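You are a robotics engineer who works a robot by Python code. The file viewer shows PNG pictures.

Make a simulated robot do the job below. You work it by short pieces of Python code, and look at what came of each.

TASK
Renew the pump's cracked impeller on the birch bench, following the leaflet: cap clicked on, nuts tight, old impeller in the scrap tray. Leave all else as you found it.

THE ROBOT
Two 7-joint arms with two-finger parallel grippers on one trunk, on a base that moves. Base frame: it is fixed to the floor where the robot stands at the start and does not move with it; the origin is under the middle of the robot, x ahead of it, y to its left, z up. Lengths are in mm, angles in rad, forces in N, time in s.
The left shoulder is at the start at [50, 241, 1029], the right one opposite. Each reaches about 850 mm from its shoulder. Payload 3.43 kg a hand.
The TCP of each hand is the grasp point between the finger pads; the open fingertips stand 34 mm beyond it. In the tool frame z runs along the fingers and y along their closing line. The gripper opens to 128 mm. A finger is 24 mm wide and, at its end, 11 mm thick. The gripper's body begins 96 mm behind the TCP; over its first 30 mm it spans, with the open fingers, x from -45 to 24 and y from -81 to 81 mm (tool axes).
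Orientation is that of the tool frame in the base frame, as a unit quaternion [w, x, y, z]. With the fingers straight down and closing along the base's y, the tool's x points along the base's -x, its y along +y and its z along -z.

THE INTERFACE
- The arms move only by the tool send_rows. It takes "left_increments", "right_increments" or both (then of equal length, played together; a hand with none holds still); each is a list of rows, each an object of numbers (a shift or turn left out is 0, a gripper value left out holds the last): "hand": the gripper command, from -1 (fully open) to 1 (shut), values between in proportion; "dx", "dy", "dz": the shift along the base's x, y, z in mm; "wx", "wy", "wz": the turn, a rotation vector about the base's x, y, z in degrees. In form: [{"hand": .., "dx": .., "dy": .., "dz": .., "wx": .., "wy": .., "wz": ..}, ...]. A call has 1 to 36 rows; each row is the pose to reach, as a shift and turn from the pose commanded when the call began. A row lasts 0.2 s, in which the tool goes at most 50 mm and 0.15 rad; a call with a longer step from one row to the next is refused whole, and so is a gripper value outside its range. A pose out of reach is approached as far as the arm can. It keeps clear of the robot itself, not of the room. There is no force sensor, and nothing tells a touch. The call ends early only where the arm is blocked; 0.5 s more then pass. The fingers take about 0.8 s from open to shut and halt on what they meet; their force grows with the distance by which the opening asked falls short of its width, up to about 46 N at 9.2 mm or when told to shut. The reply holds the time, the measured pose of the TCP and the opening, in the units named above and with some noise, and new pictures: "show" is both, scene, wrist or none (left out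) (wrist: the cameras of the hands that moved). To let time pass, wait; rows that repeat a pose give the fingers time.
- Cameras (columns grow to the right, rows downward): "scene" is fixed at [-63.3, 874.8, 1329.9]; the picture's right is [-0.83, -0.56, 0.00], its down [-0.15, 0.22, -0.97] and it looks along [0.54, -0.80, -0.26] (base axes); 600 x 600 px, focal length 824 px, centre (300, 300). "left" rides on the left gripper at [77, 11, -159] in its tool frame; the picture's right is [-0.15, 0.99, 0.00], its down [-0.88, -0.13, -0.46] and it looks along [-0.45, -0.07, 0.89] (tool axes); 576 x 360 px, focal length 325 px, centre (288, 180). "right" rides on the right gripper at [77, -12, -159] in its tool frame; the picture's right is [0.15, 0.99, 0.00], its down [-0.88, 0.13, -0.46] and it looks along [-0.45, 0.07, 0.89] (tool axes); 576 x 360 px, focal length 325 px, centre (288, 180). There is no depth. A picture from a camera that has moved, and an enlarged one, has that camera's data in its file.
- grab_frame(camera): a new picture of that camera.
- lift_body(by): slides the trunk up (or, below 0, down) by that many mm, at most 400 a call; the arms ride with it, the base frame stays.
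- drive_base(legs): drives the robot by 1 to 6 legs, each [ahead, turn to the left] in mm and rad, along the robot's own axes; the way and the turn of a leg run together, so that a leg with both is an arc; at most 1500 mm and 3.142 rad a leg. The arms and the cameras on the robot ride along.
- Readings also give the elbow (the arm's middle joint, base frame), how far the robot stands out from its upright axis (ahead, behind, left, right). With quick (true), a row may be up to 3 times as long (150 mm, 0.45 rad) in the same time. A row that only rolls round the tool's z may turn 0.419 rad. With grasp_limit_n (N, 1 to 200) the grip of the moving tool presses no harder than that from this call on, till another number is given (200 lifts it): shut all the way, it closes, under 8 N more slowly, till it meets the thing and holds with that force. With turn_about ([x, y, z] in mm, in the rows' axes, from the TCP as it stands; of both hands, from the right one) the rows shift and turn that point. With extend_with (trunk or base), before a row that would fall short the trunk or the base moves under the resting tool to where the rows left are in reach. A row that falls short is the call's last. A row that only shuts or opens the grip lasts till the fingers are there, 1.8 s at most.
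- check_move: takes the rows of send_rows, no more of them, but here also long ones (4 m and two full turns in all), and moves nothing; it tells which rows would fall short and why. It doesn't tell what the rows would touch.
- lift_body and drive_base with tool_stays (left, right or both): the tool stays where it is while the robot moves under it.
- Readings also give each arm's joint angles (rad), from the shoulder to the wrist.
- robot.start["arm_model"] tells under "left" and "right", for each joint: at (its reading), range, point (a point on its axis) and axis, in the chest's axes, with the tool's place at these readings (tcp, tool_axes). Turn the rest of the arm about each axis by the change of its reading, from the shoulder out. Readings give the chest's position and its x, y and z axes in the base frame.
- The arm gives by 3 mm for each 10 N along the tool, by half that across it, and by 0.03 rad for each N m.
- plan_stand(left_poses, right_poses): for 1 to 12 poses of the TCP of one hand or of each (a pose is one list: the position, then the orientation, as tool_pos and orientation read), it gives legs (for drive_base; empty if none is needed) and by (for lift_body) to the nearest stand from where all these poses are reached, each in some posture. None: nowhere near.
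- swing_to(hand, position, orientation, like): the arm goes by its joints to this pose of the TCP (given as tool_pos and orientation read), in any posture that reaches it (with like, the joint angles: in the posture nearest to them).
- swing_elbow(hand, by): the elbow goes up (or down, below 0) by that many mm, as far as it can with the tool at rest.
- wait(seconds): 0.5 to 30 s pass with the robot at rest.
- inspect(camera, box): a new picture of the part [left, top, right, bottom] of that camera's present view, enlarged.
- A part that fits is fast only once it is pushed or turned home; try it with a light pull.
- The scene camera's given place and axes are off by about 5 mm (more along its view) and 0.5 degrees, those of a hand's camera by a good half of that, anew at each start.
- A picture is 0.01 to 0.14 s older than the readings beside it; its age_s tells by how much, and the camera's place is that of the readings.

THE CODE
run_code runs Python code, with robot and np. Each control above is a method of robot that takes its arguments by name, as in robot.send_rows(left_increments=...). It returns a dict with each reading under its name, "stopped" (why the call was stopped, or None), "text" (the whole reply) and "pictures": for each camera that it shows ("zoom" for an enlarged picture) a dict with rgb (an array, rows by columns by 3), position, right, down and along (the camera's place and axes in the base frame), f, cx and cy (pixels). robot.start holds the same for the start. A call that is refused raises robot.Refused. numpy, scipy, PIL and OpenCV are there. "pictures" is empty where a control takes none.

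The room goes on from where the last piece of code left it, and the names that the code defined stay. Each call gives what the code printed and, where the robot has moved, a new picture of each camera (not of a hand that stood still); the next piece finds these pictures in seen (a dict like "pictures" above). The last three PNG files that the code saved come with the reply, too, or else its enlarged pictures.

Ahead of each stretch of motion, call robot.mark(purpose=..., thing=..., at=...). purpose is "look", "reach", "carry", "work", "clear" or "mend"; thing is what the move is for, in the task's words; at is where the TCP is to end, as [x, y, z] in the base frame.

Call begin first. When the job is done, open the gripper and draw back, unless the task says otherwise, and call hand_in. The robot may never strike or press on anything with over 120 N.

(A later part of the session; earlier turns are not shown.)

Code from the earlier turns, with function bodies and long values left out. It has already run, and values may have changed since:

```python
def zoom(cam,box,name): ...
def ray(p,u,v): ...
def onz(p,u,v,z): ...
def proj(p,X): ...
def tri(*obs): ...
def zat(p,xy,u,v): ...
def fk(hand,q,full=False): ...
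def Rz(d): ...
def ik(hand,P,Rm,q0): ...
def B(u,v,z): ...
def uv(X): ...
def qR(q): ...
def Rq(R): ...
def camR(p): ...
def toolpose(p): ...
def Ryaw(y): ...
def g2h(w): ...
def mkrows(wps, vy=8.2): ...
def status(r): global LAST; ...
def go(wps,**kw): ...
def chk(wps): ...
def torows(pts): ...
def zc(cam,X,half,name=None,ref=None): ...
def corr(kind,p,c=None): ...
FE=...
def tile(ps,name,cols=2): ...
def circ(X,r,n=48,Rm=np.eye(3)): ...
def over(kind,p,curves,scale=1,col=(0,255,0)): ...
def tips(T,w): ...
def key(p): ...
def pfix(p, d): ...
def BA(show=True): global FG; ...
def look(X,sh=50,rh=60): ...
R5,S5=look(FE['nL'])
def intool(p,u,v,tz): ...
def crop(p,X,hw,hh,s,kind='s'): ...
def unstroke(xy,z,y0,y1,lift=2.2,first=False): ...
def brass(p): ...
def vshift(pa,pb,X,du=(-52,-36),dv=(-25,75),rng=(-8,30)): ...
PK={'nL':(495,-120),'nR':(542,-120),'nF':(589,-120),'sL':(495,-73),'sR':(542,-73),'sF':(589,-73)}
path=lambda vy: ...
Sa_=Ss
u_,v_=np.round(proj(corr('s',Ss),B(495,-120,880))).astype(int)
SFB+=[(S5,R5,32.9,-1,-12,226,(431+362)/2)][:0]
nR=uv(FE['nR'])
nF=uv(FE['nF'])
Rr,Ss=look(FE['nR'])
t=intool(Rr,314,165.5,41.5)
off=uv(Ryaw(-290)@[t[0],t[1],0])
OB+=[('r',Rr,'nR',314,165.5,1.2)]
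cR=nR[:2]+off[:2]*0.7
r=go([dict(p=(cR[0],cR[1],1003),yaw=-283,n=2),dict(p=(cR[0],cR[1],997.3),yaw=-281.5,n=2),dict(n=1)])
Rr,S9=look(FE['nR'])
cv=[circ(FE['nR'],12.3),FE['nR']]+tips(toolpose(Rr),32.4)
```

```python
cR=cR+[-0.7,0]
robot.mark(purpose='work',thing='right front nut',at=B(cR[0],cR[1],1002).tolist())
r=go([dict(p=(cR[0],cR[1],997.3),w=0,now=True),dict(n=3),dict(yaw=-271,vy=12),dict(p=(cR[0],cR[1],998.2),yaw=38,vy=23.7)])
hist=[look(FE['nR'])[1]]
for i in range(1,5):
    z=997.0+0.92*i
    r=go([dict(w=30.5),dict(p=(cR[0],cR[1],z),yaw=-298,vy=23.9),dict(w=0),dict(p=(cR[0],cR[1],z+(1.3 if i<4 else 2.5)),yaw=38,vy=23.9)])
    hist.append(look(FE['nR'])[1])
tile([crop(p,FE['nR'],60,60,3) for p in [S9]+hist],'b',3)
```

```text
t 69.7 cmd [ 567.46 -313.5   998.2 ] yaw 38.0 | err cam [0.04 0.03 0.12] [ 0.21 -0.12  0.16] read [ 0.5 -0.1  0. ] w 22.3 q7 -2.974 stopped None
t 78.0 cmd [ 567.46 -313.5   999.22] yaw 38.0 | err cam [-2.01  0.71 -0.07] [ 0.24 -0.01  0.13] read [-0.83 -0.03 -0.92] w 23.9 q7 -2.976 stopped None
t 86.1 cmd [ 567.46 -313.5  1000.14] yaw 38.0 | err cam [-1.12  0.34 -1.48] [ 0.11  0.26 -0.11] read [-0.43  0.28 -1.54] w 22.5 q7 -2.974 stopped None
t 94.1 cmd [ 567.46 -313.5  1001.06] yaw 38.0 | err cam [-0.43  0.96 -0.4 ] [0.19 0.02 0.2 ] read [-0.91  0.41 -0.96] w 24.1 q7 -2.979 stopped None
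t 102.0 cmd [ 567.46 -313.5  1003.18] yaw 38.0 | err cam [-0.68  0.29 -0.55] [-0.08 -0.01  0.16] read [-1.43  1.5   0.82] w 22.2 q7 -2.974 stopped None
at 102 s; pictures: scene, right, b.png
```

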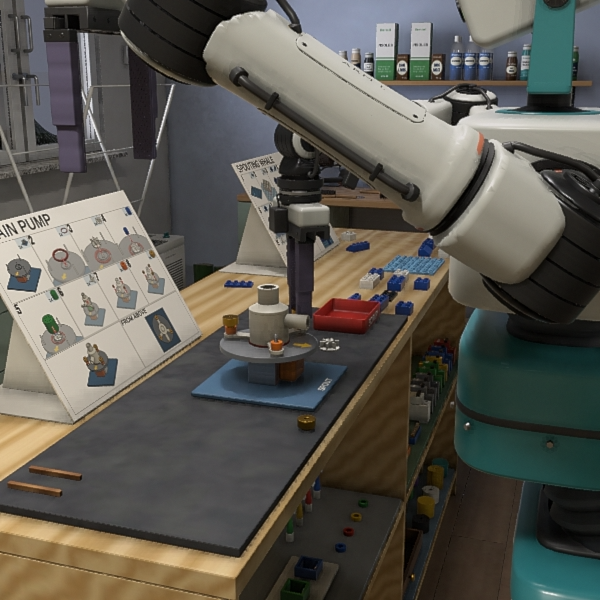

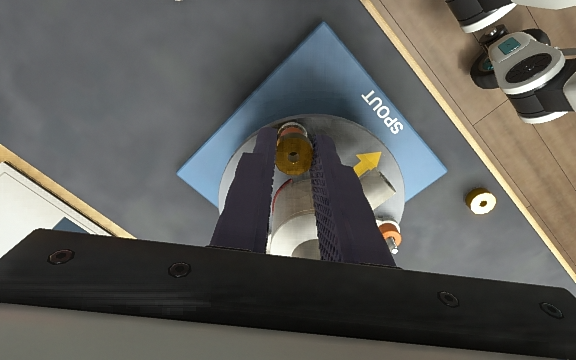

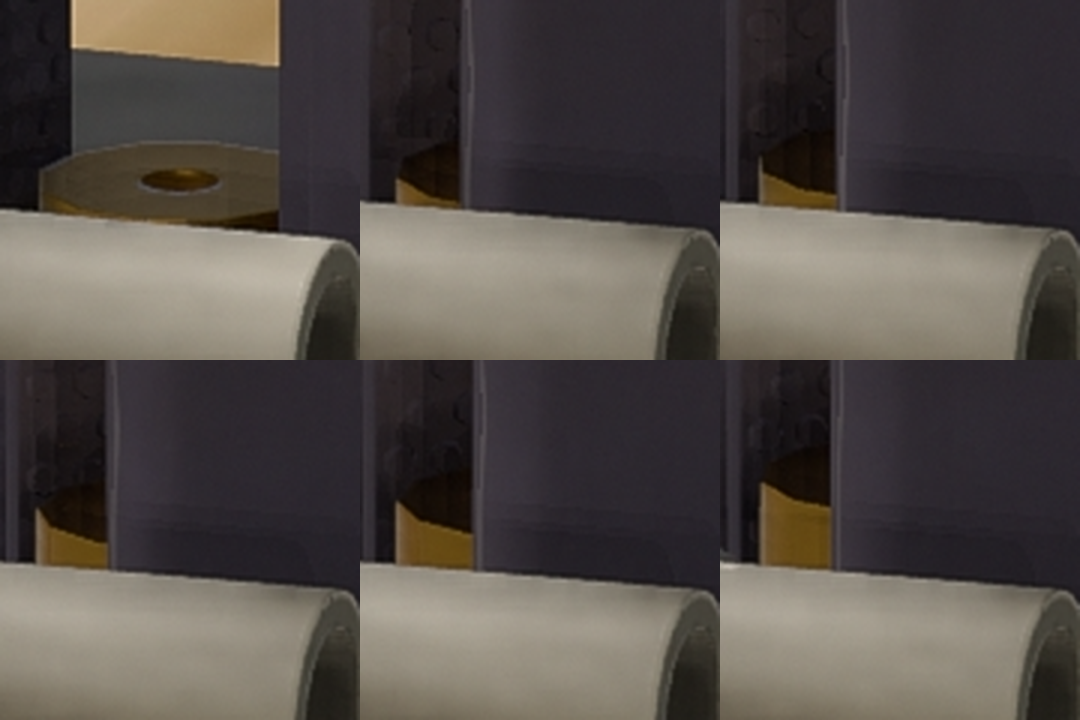

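```python
prev=hist[-1]
r=go([dict(p=(cR[0],cR[1],1006.2),n=2)])
Rr,Ss=look(FE['nR']);d=vshift(prev,Ss,FE['nR']+[0,0,5],du=(-45,-30),dv=(-30,10));print(d)
tile([crop(p,FE['nR'],60,60,3) for p in [prev,Ss]],'b',3)
if d>2:
    x,y=PK['nR']
    robot.mark(purpose='carry',thing='right front nut',at=B(x,y,910.5).tolist())
    r=go([dict(p=(cR[0],cR[1],1026),v=9),dict(p=(545,-310,1045),yaw=30),dict(p=(522,-265,1048),yaw=13),dict(p=(520,-190,1035),yaw=-12),dict(p=(535,-130,990),yaw=-45),dict(p=(x,y,940),yaw=-75),dict(p=(x,y,920),yaw=-90,n=2),dict(p=(x,y,910.8),n=2),dict(n=1)])
    Rr,Sa_=look(B(x,y,885))
    tile([crop(Sa_,B(x,y,880),90,70,3),Rr],'a',2)
```

```text
t 102.7 cmd [ 567.46 -313.5  1006.2 ] yaw 38.0 | err cam [-0.23  0.75 -0.47] [ 0.04  0.01 -0.06] read [ 0.39 -1.94 -0.5 ] w 22.2 q7 -2.976 stopped None
3.3259526699715596
t 107.8 cmd [ 542.  -120.   910.8] yaw -90.0 | err cam [-2.74  0.93 -1.09] [ 0.02 -0.15 -0.05] read [-3.78  0.52 -0.5 ] w 22.2 q7 -0.187 stopped None
at 108 s; pictures: scene, right, b.png, a.png
```

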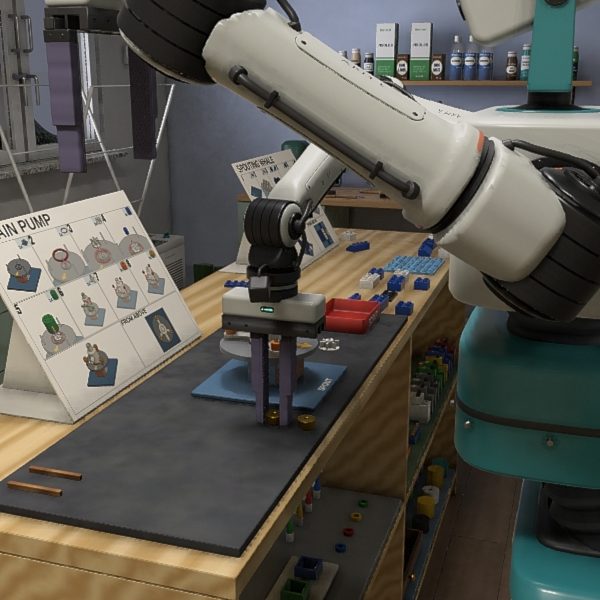

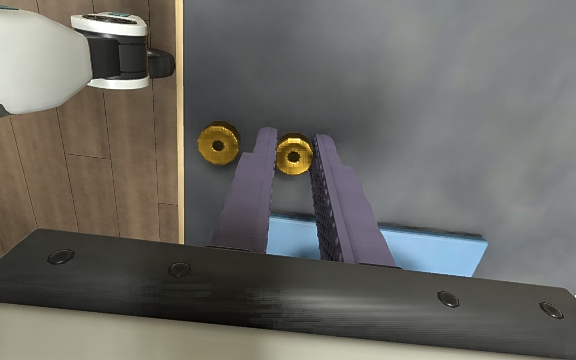

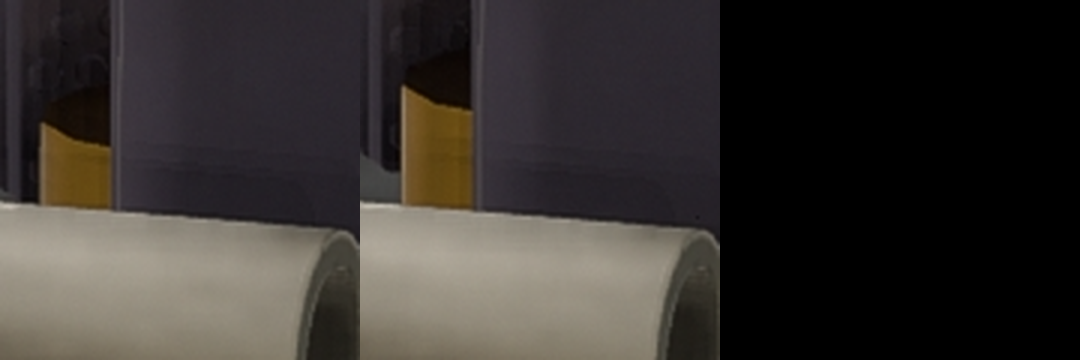

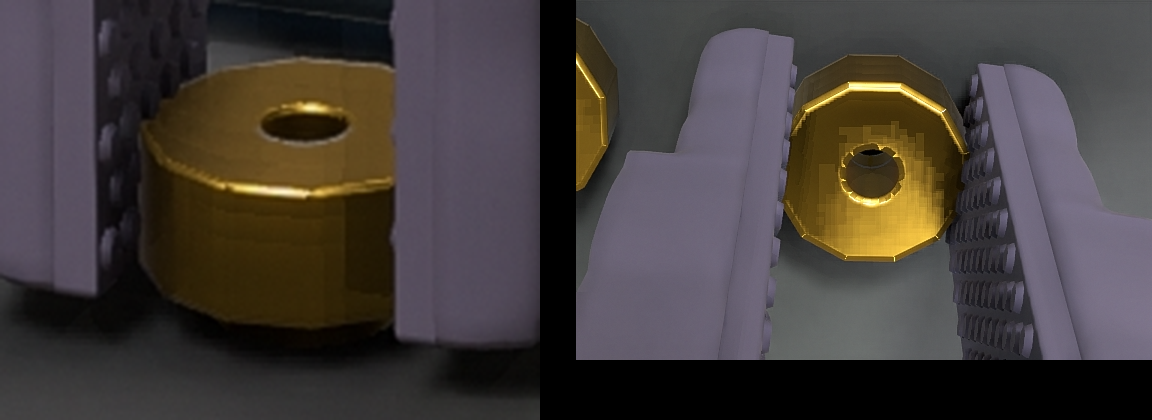

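```python
robot.mark(purpose='clear',thing='right front nut',at=B(542,-120,935).tolist())
r=go([dict(w=32)])
KR=look(B(540,-120,886))
robot.mark(purpose='reach',thing='far nut',at=B(nF[0],nF[1],997.5).tolist())
r=go([dict(p=(542,-120,935),v=13),dict(p=(560,-125,1000),yaw=-130),dict(p=(620,-160,1050),yaw=-190),dict(p=(660,-230,1050),yaw=-245),dict(p=(nF[0],nF[1],1035),yaw=-275),dict(p=(nF[0],nF[1],1016),yaw=-295),dict(n=2)])
Rr,Ss=look(FE['nF'])
cv=[circ(FE['nF'],12.3),FE['nF']]+tips(toolpose(Rr),32.4)
tile([over('r',Rr,cv,2)],'a',1);tile([over('s',Ss,cv,2)[300:900]],'b',1);tile(KR,'c')
```

```text
t 108.6 cmd [ 542.  -120.   910.8] yaw -90.0 | err cam [-2.05  1.16 -1.1 ] [ 0.03 -0.2   0.01] read [-1.55 -0.02 -0.2 ] w 32.2 q7 -0.188 stopped None
t 114.9 cmd [ 660.92 -259.01 1016.  ] yaw -295.0 | err cam [ 1.45  0.86 -0.71] [-0.1  -0.06 -0.25] read [-0.3  -0.64 -1.2 ] w 32.2 q7 2.698 stopped None
at 115 s; pictures: scene, right, a.png, b.png, c.png
```

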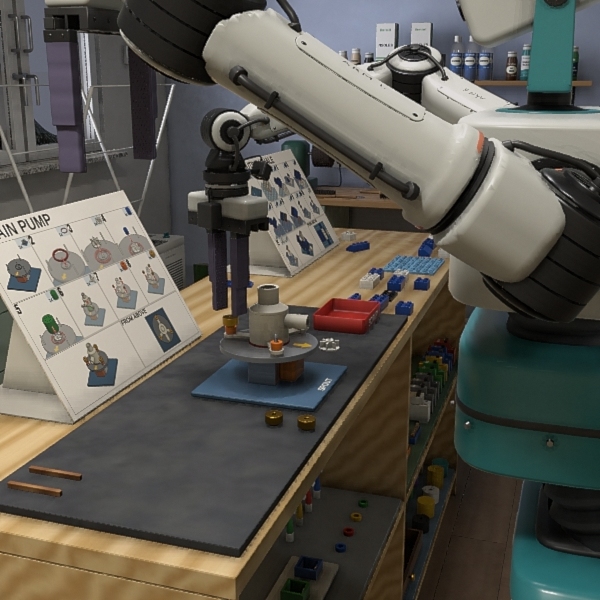

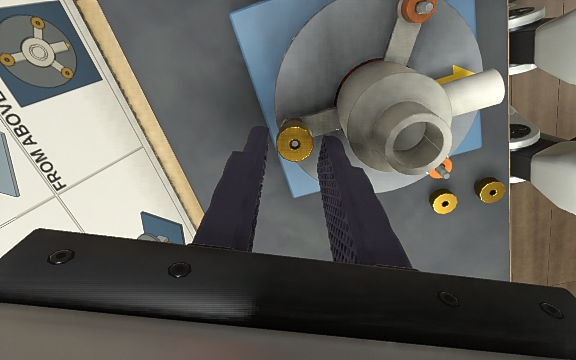

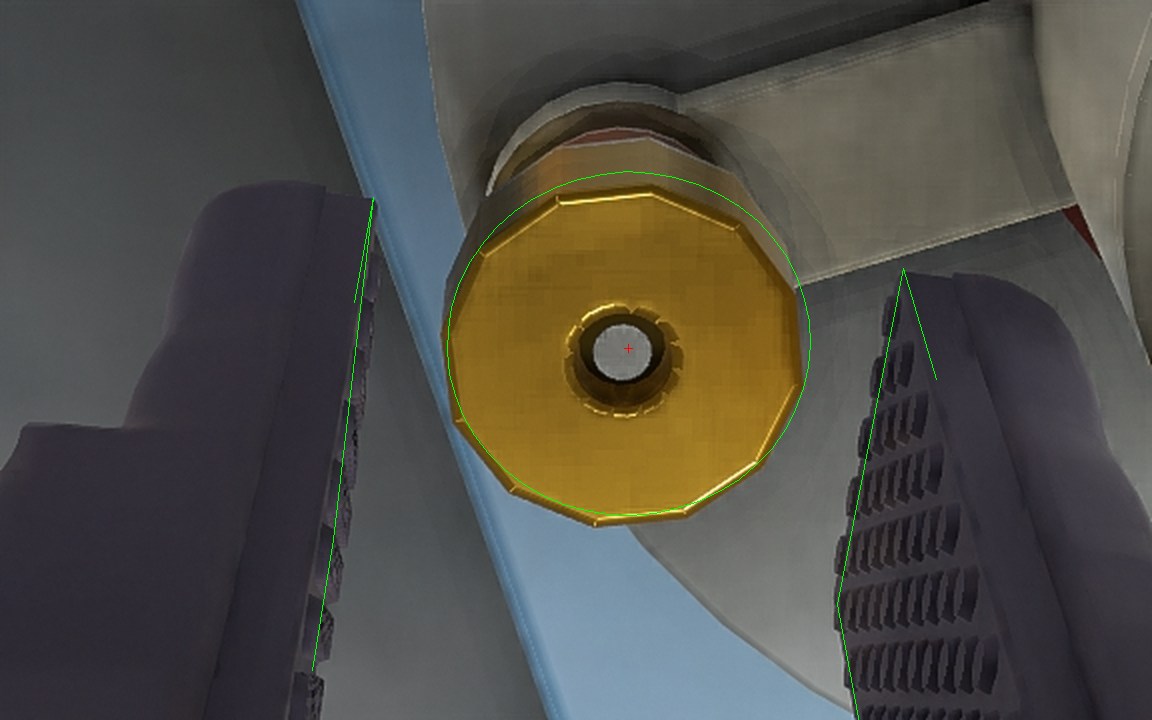

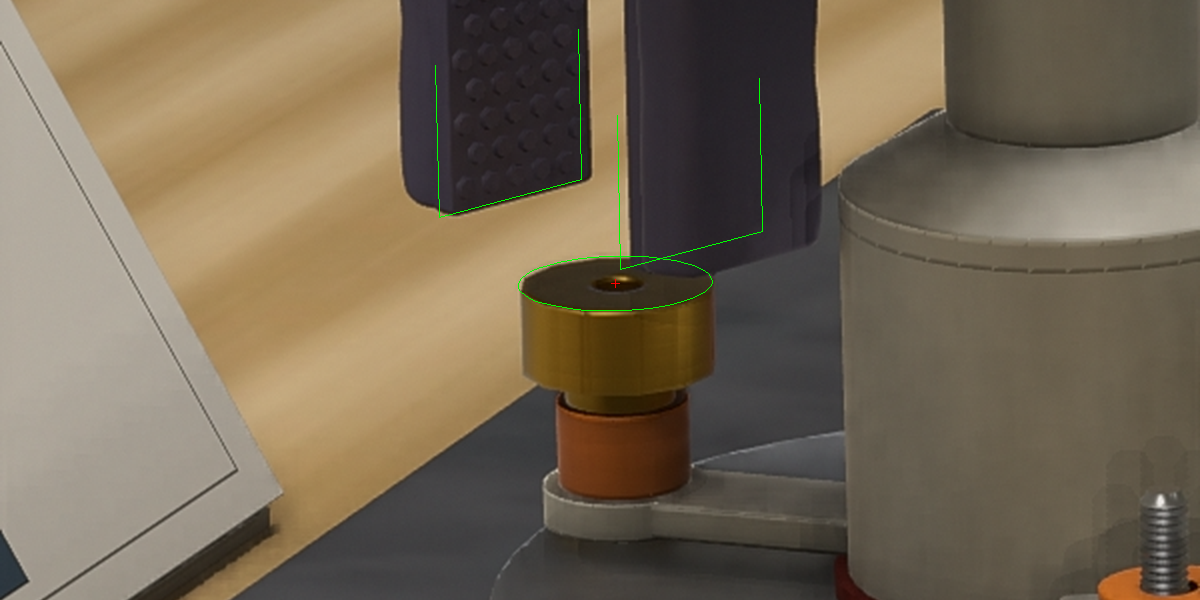

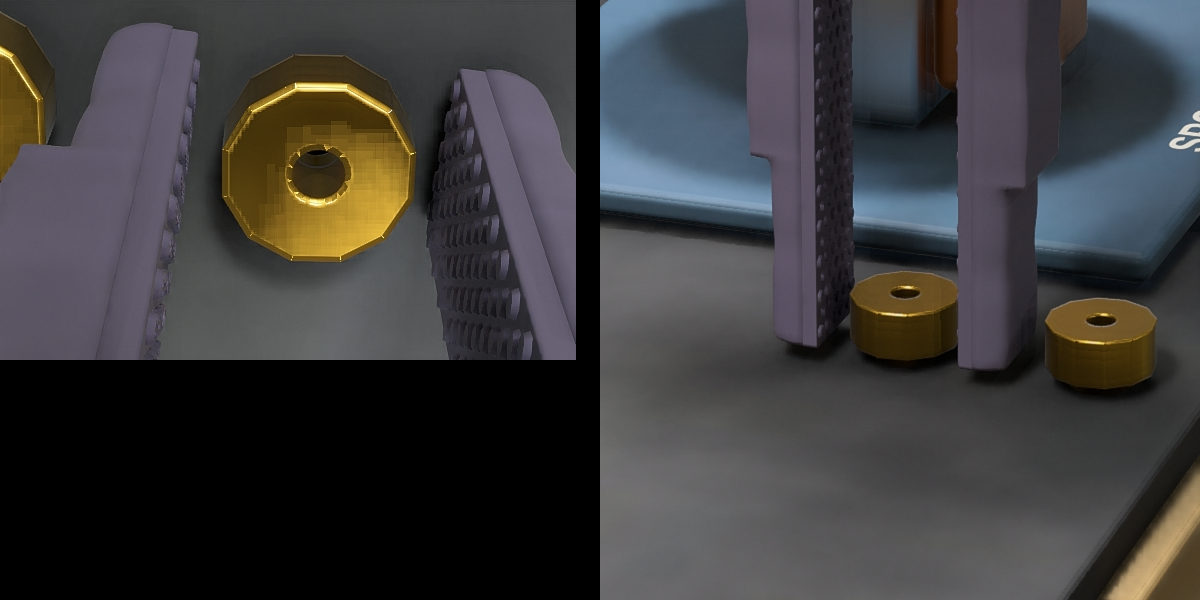

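```python
t=intool(Rr,311.5,178.5,41.7);off=uv(Ryaw(-295)@[t[0],t[1],0]);print(t,off)
OB+=[('r',Rr,'nF',311.5,178.5,1.2)]
FE['knR']=B(539,-120,886.5);OB+=[('r',KR[0],'knR',318.5,172.5,1.2),('s',KR[1],'knR',305.5,292,1)]
cF=nF[:2]+off[:2]*0.5;print(cF)
r=go([dict(p=(cF[0],cF[1],1003),yaw=-285,n=2),dict(p=(cF[0],cF[1],997.3),yaw=-282.5,n=2),dict(n=1)])
Rr,S9=look(FE['nF'])
tile([over('r',Rr,[toolpose(Rr)[0]+toolpose(Rr)[1]@[0,0,23.5]],1)],'a',1)
robot.mark(purpose='work',thing='far nut',at=B(cF[0],cF[1],1002).tolist())
r=go([dict(w=0),dict(yaw=-272,vy=12),dict(p=(cF[0],cF[1],998.2),yaw=32,vy=23.7)])
hist=[look(FE['nF'])[1]]
for i in range(1,5):
    z=997.0+0.92*i
    r=go([dict(w=30.5),dict(p=(cF[0],cF[1],z),yaw=-302.5,vy=23.9),dict(w=0),dict(p=(cF[0],cF[1],z+(1.3 if i<4 else 2.5)),yaw=32,vy=23.9)])
    hist.append(look(FE['nF'])[1])
tile([crop(p,FE['nF']-[0,0,8],60,80,3) for p in [S9]+hist],'b',3)
```

```text
[ 0.62  0.71 41.7 ] [-0.91 -0.26  0.  ]
[ 660.47 -259.14]
t 116.0 cmd [ 660.47 -259.14  997.3 ] yaw -282.5 | err cam [-0.9   0.44 -0.83] [-0.01  0.12 -0.01] read [ 1.22  0.32 -0.1 ] w 32.2 q7 2.494 stopped None
t 119.9 cmd [ 660.47 -259.14  998.2 ] yaw 32.0 | err cam [-0.7   2.31  0.27] [0.07 0.18 0.03] read [ 0.71 -0.36  0.6 ] w 22.0 q7 -2.937 stopped None
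t 127.6 cmd [ 660.47 -259.14  999.22] yaw 32.0 | err cam [-0.43  2.61 -0.34] [-0.08  0.14  0.34] read [ 0.99 -0.13  0.08] w 23.8 q7 -2.943 stopped None
t 135.3 cmd [ 660.47 -259.14 1000.14] yaw 32.0 | err cam [0.34 0.92 1.06] [ 0.09 -0.12  0.38] read [-0.54 -0.   -0.04] w 21.9 q7 -2.941 stopped None
t 143.2 cmd [ 660.47 -259.14 1001.06] yaw 32.0 | err cam [-0.07  0.82 -0.72] [-0.17  0.01  0.22] read [-0.93  0.42 -0.56] w 23.7 q7 -2.937 stopped None
t 150.8 cmd [ 660.47 -259.14 1003.18] yaw 32.0 | err cam [-1.64 -0.43 -0.34] [0.05 0.   0.33] read [-1.37 -0.39 -1.08] w 21.9 q7 -2.941 stopped None
at 151 s; pictures: scene, right, a.png, b.png
```

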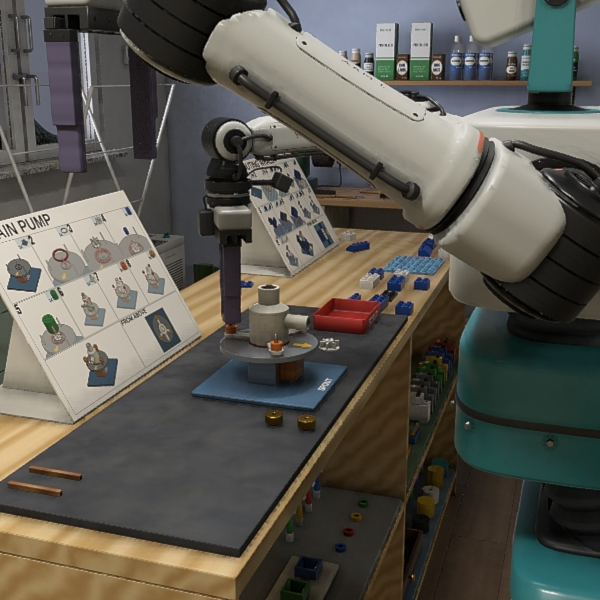

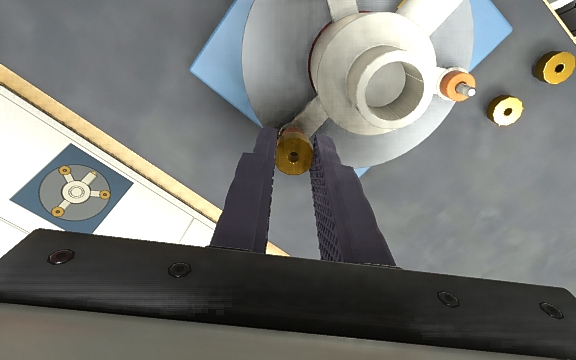

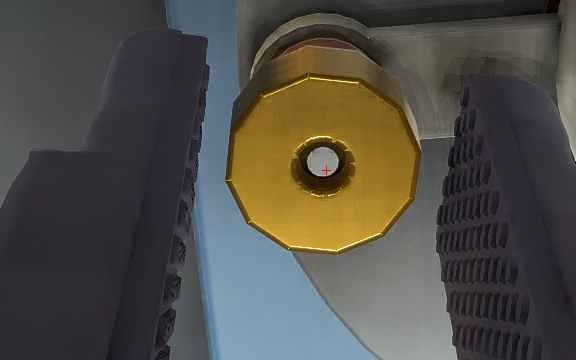

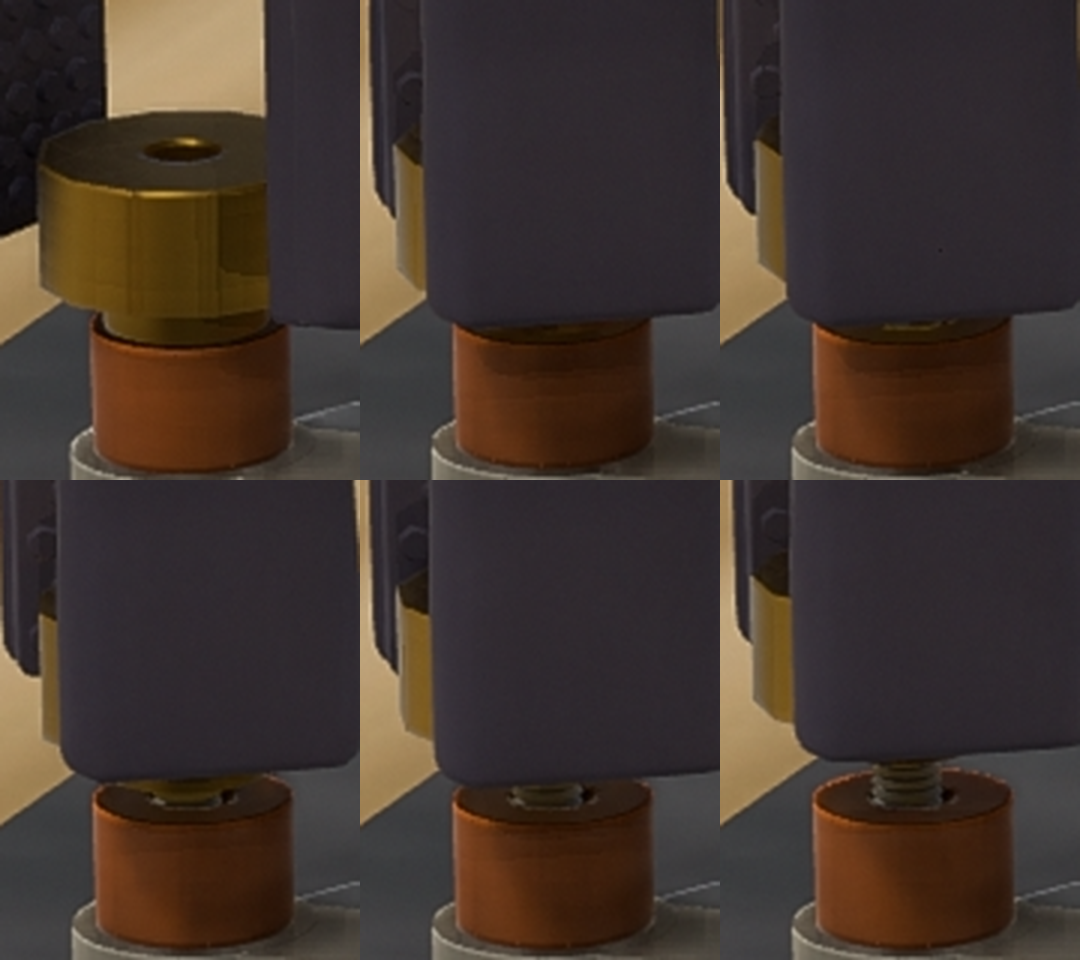

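```python
prev=hist[-1]
r=go([dict(p=(cF[0],cF[1],1006.2),n=2)])
Rr,Ss=look(FE['nF']);d=vshift(prev,Ss,FE['nF']+[0,0,5],du=(-49,-39),dv=(-30,70));print(d)
tile([crop(p,FE['nF'],60,60,3) for p in [prev,Ss]],'b',3)
if d>2:
    x,y=PK['nF']
    robot.mark(purpose='carry',thing='far nut',at=B(x,y,910.5).tolist())
    r=go([dict(p=(cF[0],cF[1],1026),v=9),dict(p=(665,-230,1035),yaw=16),dict(p=(640,-165,1020),yaw=-17),dict(p=(600,-125,970),yaw=-58),dict(p=(x,y,935),yaw=-82),dict(p=(x,y,920),yaw=-90,n=2),dict(p=(x,y,914),n=2),dict(p=(x,y,911),n=2),dict(n=1)])
    Rr,Sa_=look(B(x,y,885))
    tile([crop(Sa_,B(x,y,880),90,70,3),Rr],'a',2)
```

```text
t 151.4 cmd [ 660.47 -259.14 1006.2 ] yaw 32.0 | err cam [-0.59  0.23  0.8 ] [-0.02 -0.21  0.23] read [-0.41 -0.66 -0.4 ] w 21.9 q7 -2.937 stopped None
3.337964585121495
t 156.5 cmd [ 589. -120.  911.] yaw -90.0 | err cam [0.21 1.58 0.17] [ 0.04 -0.12  0.22] read [-0.81  0.65 -0.7 ] w 21.9 q7 -0.342 stopped None
at 157 s; pictures: scene, right, b.png, a.png
```

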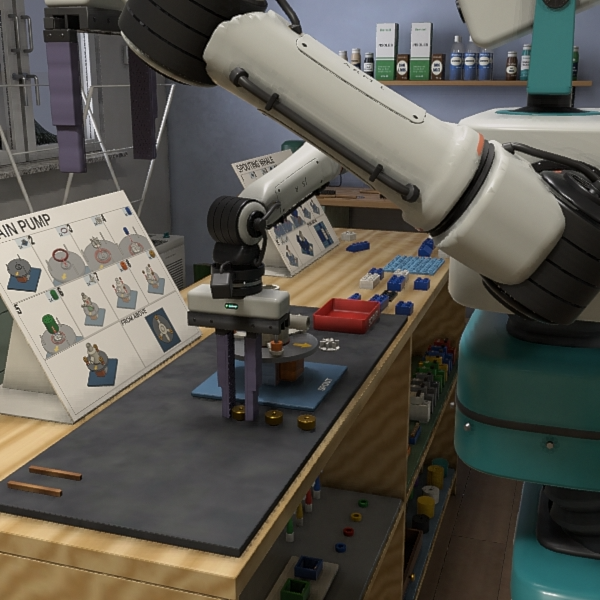

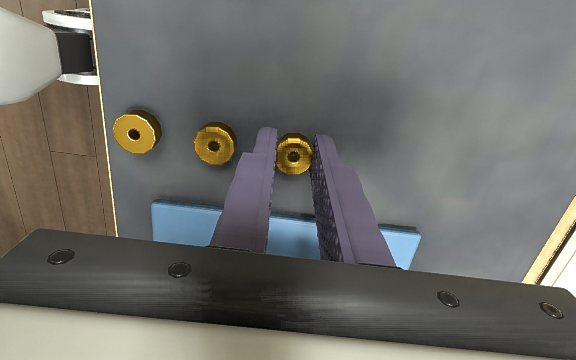

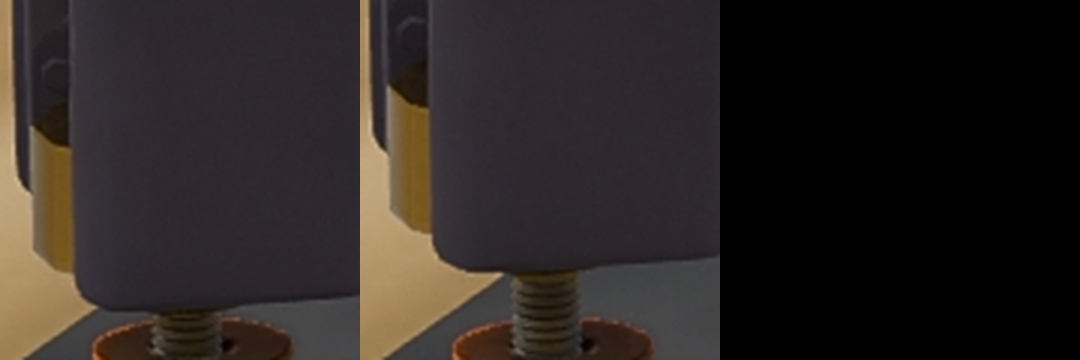

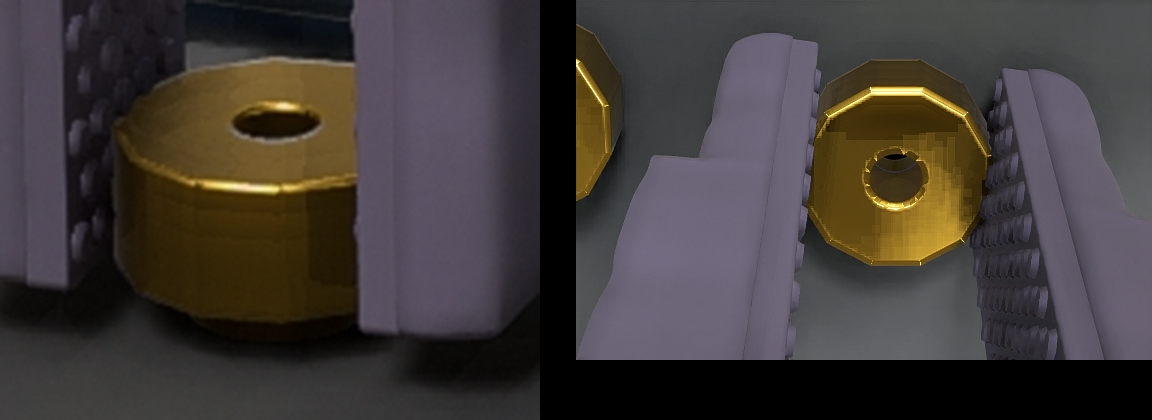

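```python
robot.mark(purpose='clear',thing='far nut',at=B(589,-120,935).tolist())
r=go([dict(w=32)])
KF=look(B(589,-120,886))
cL=np.array([567.8,-205.4])
robot.mark(purpose='reach',thing='left spacer',at=B(cL[0],cL[1],983.5).tolist())
r=go([dict(p=(589,-120,935),v=13),dict(p=(585,-130,990),v=30),dict(p=(574,-175,1016),w=27,v=28),dict(p=(cL[0],cL[1],1012),v=16),dict(p=(cL[0],cL[1],990),v=8),dict(p=(cL[0],cL[1],983.5),v=4),dict(n=1)])
X=B(cL[0],cL[1],958.5)
Rr,Ss=look(X);T=toolpose(Rr)
cv=[circ(X,8.5),X]+tips(T,27)
tile([over('r',Rr,[T[0]+T[1]@[0,0,25],circ(T[0]+T[1]@[0,0,25],8.5)],2)],'a',1);tile([over('s',Ss,cv,2)[300:900]],'b',1);tile(KF,'c')
```

```text
t 157.3 cmd [ 589. -120.  911.] yaw -90.0 | err cam [0.1  1.61 0.07] [ 0.04 -0.11  0.23] read [-0.98  0.8  -0.8 ] w 32.1 q7 -0.342 stopped None
t 160.2 cmd [ 567.8 -205.4  983.5] yaw -90.0 | err cam [-1.48  0.77  0.9 ] [-0.14 -0.05  0.29] read [-0.85  0.38 -0.5 ] w 27.1 q7 -0.463 stopped None
at 160 s; pictures: scene, right, a.png, b.png, c.png
```

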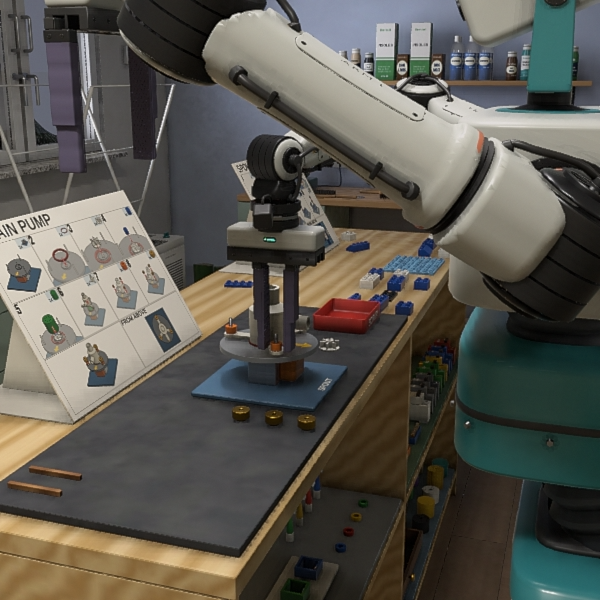

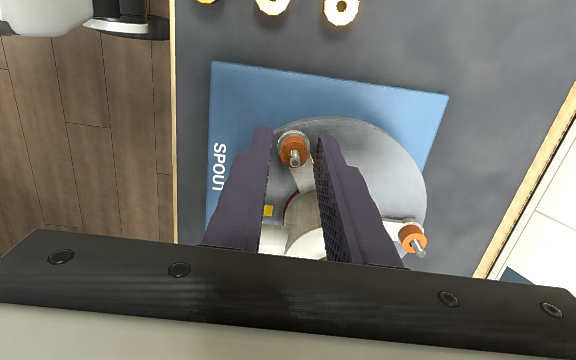

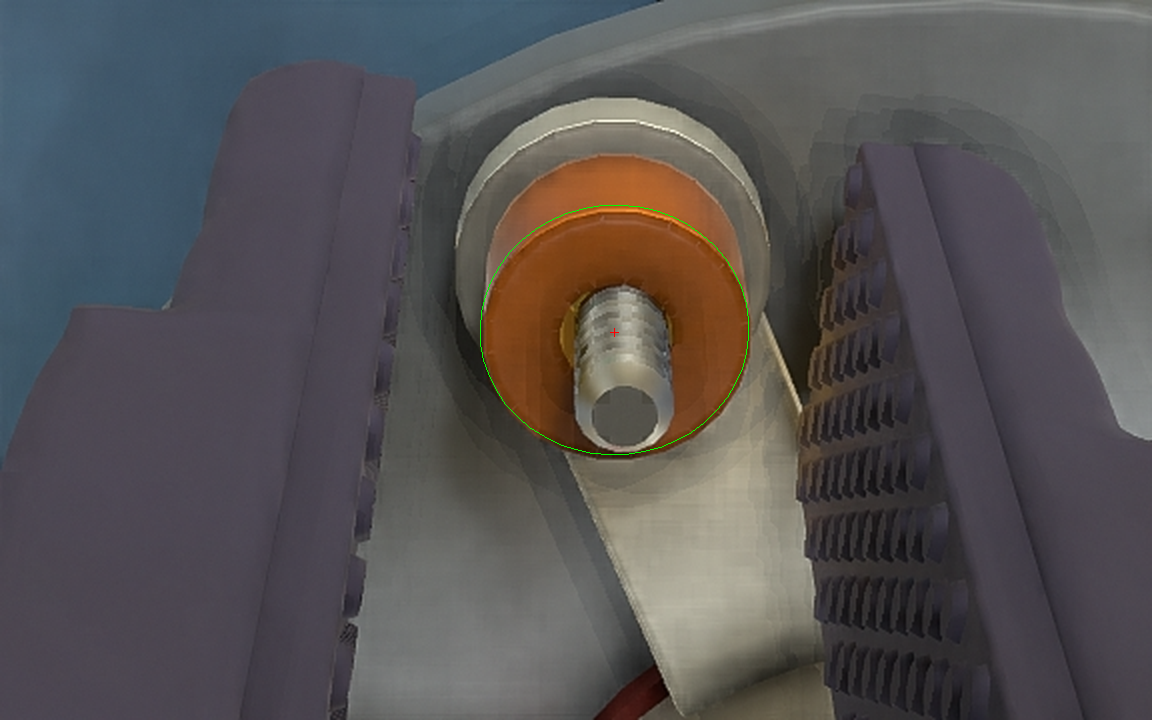

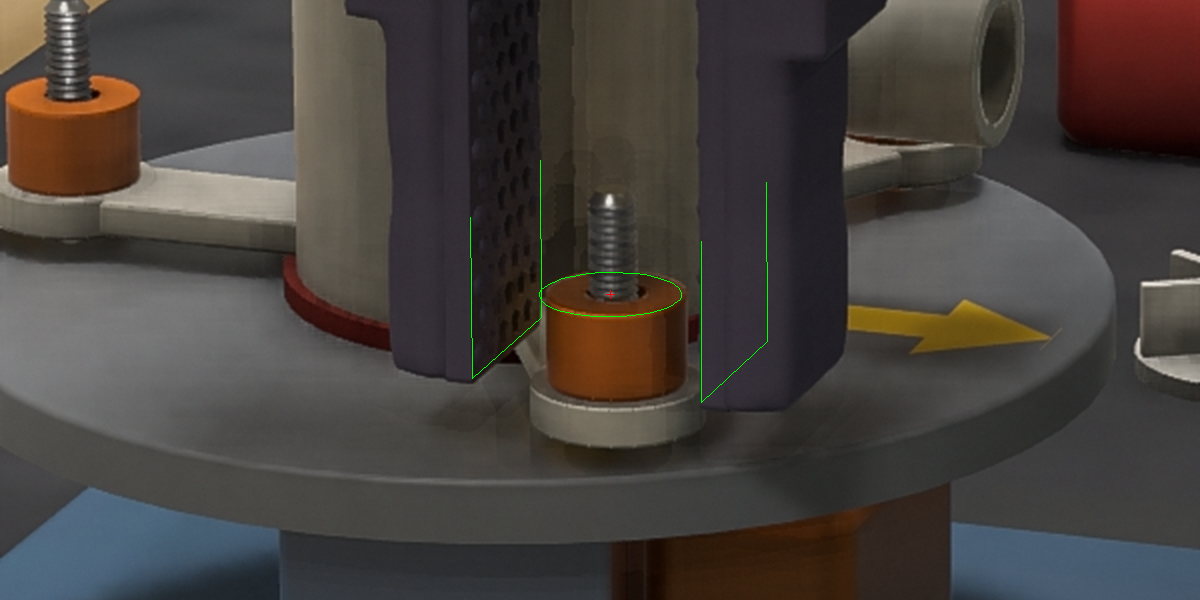

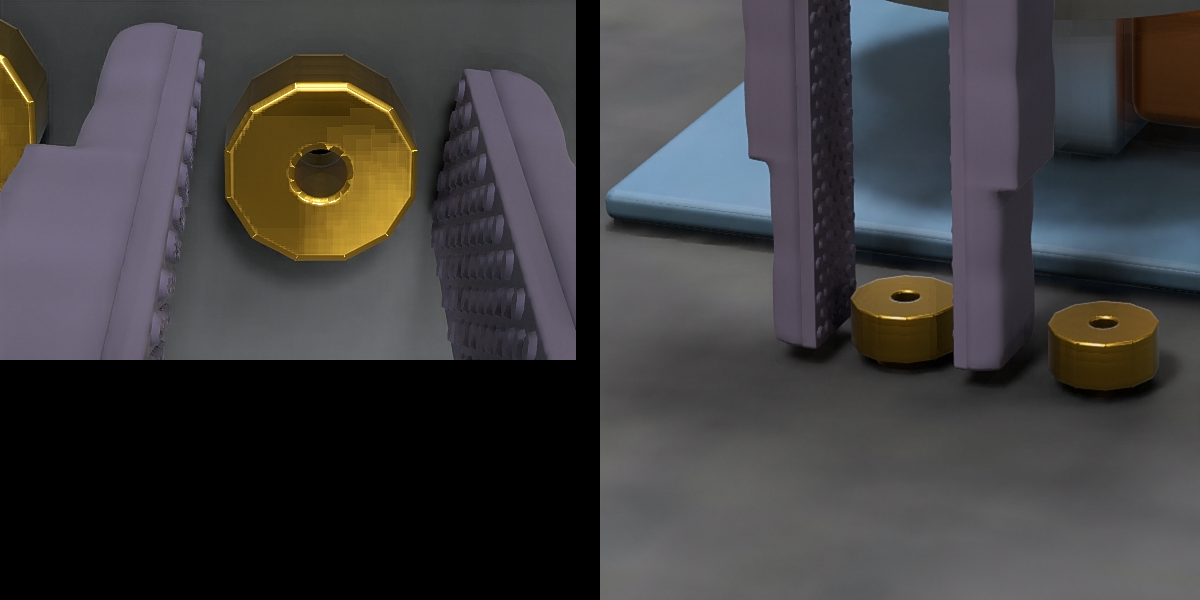

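```python
FE['knF']=B(589,-120,886.5);OB+=[('r',KF[0],'knF',321,172,1.2),('s',KF[1],'knF',305.5,296,1)]
KS={}
def park_down(x,y,z): return [dict(p=(x,y,z+28),v=32),dict(p=(x,y,z+9),v=10),dict(p=(x,y,z+3),v=4),dict(p=(x,y,z),v=2),dict(n=1)]
r=go([dict(w=0)],grasp_limit_n=20)
x,y=PK['sL']
robot.mark(purpose='carry',thing='left spacer',at=B(x,y,907.3).tolist())
r=go([dict(p=(cL[0],cL[1],1017),v=8),dict(p=(552,-180,1018),v=30),dict(p=(505,-90,975),v=36)]+park_down(x,y,907.3))
robot.mark(purpose='clear',thing='left spacer',at=B(x,y,935).tolist())
r=go([dict(w=27)])
KS['sL']=look(B(x,y,882))
cR=np.array([567.6,-313.0])
robot.mark(purpose='reach',thing='right spacer',at=B(cR[0],cR[1],983.5).tolist())
r=go([dict(p=(x,y,935),v=14),dict(p=(500,-110,1000),v=36),dict(p=(515,-210,1042),v=38),dict(p=(535,-295,1040),v=36),dict(p=(cR[0],cR[1],1022),v=20),dict(p=(cR[0],cR[1],992),v=10),dict(p=(cR[0],cR[1],983.5),v=4),dict(n=1)])
X=B(cR[0],cR[1],958.5)
Rr,Ss=look(X);T=toolpose(Rr)
tile([over('r',Rr,[T[0]+T[1]@[0,0,25],circ(T[0]+T[1]@[0,0,25],8.5)],2)],'a',1);tile(KS['sL'],'c')
```

```text
t 161.4 cmd [ 567.8 -205.4  983.5] yaw -90.0 | err cam [-1.15  0.69  0.8 ] [-0.13 -0.08  0.27] read [-0.53  0.4  -0.6 ] w 16.2 q7 -0.463 stopped None
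t 165.3 cmd [495.  -73.  907.3] yaw -90.0 | err cam [0.24 1.25 0.44] [-0.02 -0.04  0.2 ] read [-0.24  0.41  0.5 ] w 16.1 q7 0.03 stopped None
t 166.1 cmd [495.  -73.  907.3] yaw -90.0 | err cam [-1.34  1.51 -0.63] [-0.04 -0.12  0.17] read [ 0.01  1.28 -1.  ] w 26.9 q7 0.033 stopped None
t 170.4 cmd [ 567.6 -313.   983.5] yaw -90.0 | err cam [-1.99 -0.88  0.21] [-0.14 -0.1   0.22] read [-1.   -0.63  0.6 ] w 26.9 q7 -0.733 stopped None
at 170 s; pictures: scene, right, a.png, c.png
```

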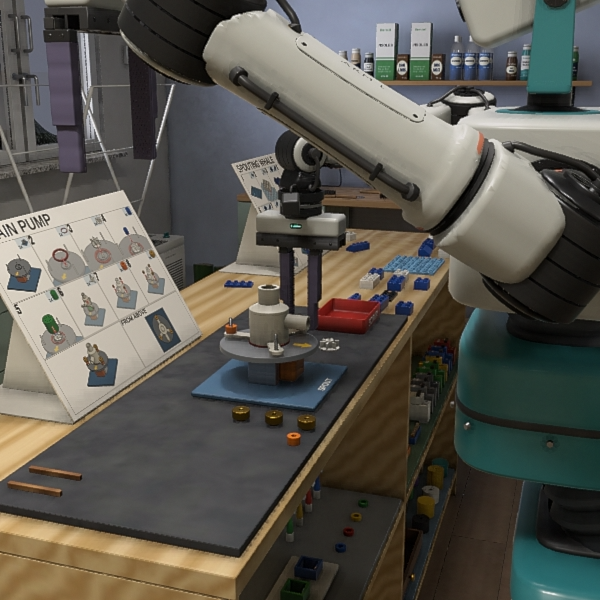

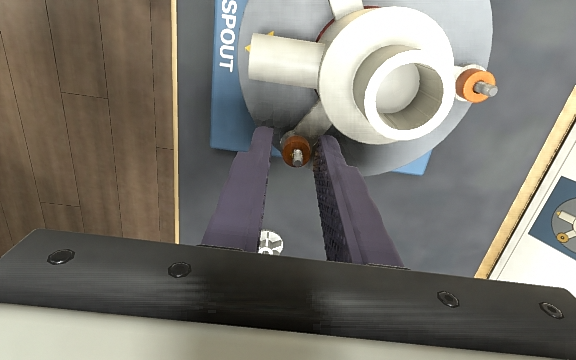

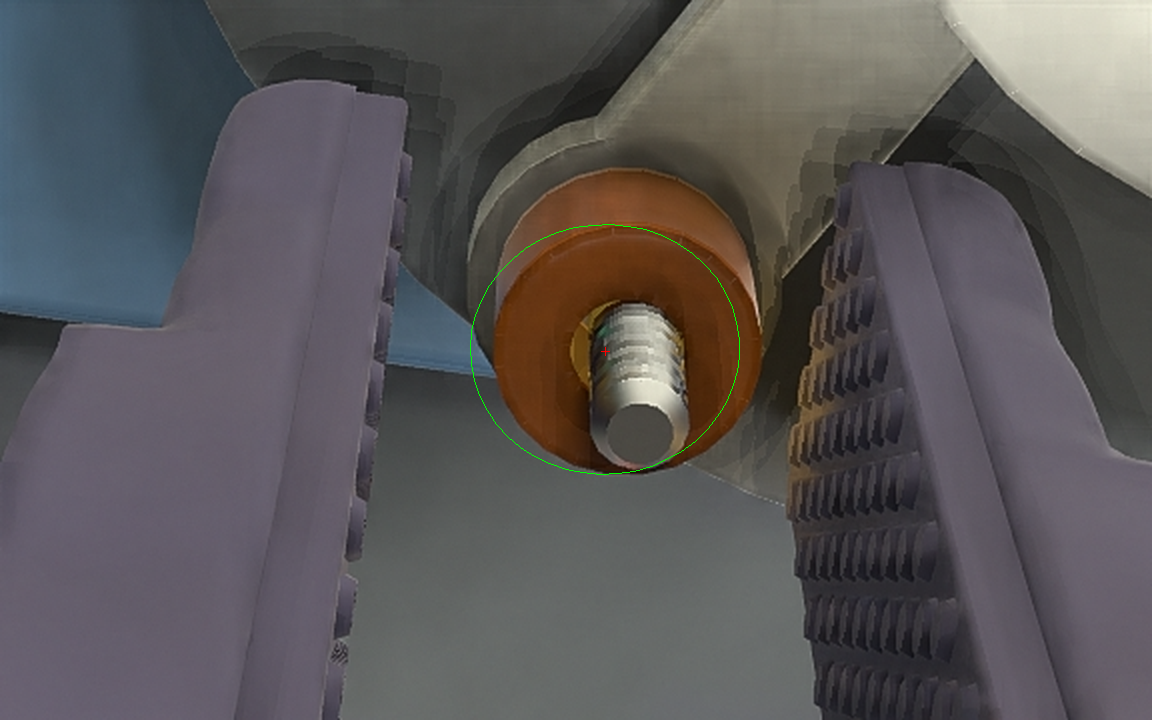

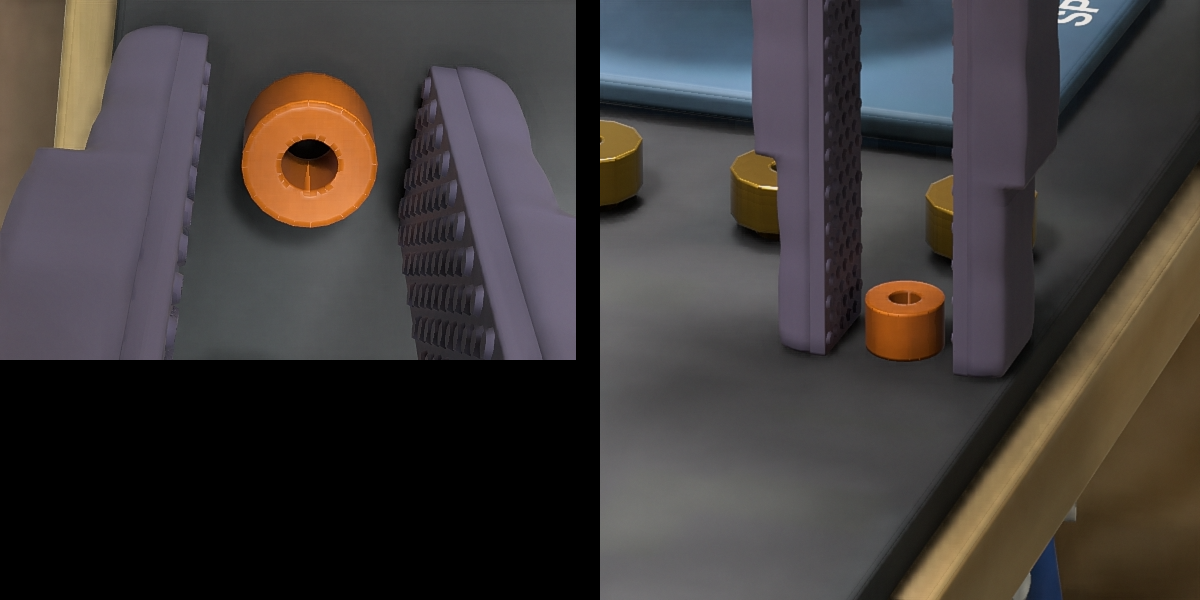

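```python
r=go([dict(p=(cR[0]+1.2,cR[1],983.5),w=0,now=True),dict(n=4)])
x,y=PK['sR']
robot.mark(purpose='carry',thing='right spacer',at=B(x,y,907.3).tolist())
r=go([dict(p=(cR[0]+1.0,cR[1],1018),v=8),dict(p=(545,-305,1040),v=30),dict(p=(522,-255,1044),v=36),dict(p=(520,-170,1030),v=40),dict(p=(538,-88,975),v=36)]+park_down(x,y,907.3))
robot.mark(purpose='clear',thing='right spacer',at=B(x,y,935).tolist())
r=go([dict(w=27)])
KS['sR']=look(B(x,y,882))
cF=np.array([660.6,-259.1])
robot.mark(purpose='reach',thing='far spacer',at=B(cF[0],cF[1],983.5).tolist())
r=go([dict(p=(x,y,935),v=14),dict(p=(570,-100,995),v=36),dict(p=(650,-180,1030),v=40),dict(p=(663,-238,1026),v=30),dict(p=(cF[0],cF[1],1016),v=14),dict(p=(cF[0],cF[1],992),v=8),dict(p=(cF[0],cF[1],983.5),v=4),dict(n=1)])
X=B(cF[0],cF[1],958.5)
Rr,Ss=look(X);T=toolpose(Rr)
tile([over('r',Rr,[T[0]+T[1]@[0,0,25],circ(T[0]+T[1]@[0,0,25],8.5)],2)],'a',1);tile(KS['sR'],'c')
```

```text
t 171.6 cmd [ 568.8 -313.   983.5] yaw -90.0 | err cam [-1.07  0.62 -0.58] [-0.08 -0.04  0.24] read [-1.21 -1.53  0.  ] w 16.2 q7 -0.738 stopped None
t 176.6 cmd [542.  -73.  907.3] yaw -90.0 | err cam [0.16 1.15 0.38] [-0.12 -0.09  0.13] read [0.22 0.85 0.  ] w 16.1 q7 -0.133 stopped None
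t 177.4 cmd [542.  -73.  907.3] yaw -90.0 | err cam [0.14 1.17 0.27] [-0.11 -0.08  0.13] read [ 0.09  0.78 -0.1 ] w 27.1 q7 -0.133 stopped None
t 181.1 cmd [ 660.6 -259.1  983.5] yaw -90.0 | err cam [ 0.03  0.23 -0.18] [-0.15 -0.08  0.08] read [ 0.04 -0.14  0.  ] w 27.1 q7 -0.815 stopped None
at 181 s; pictures: scene, right, a.png, c.png
```

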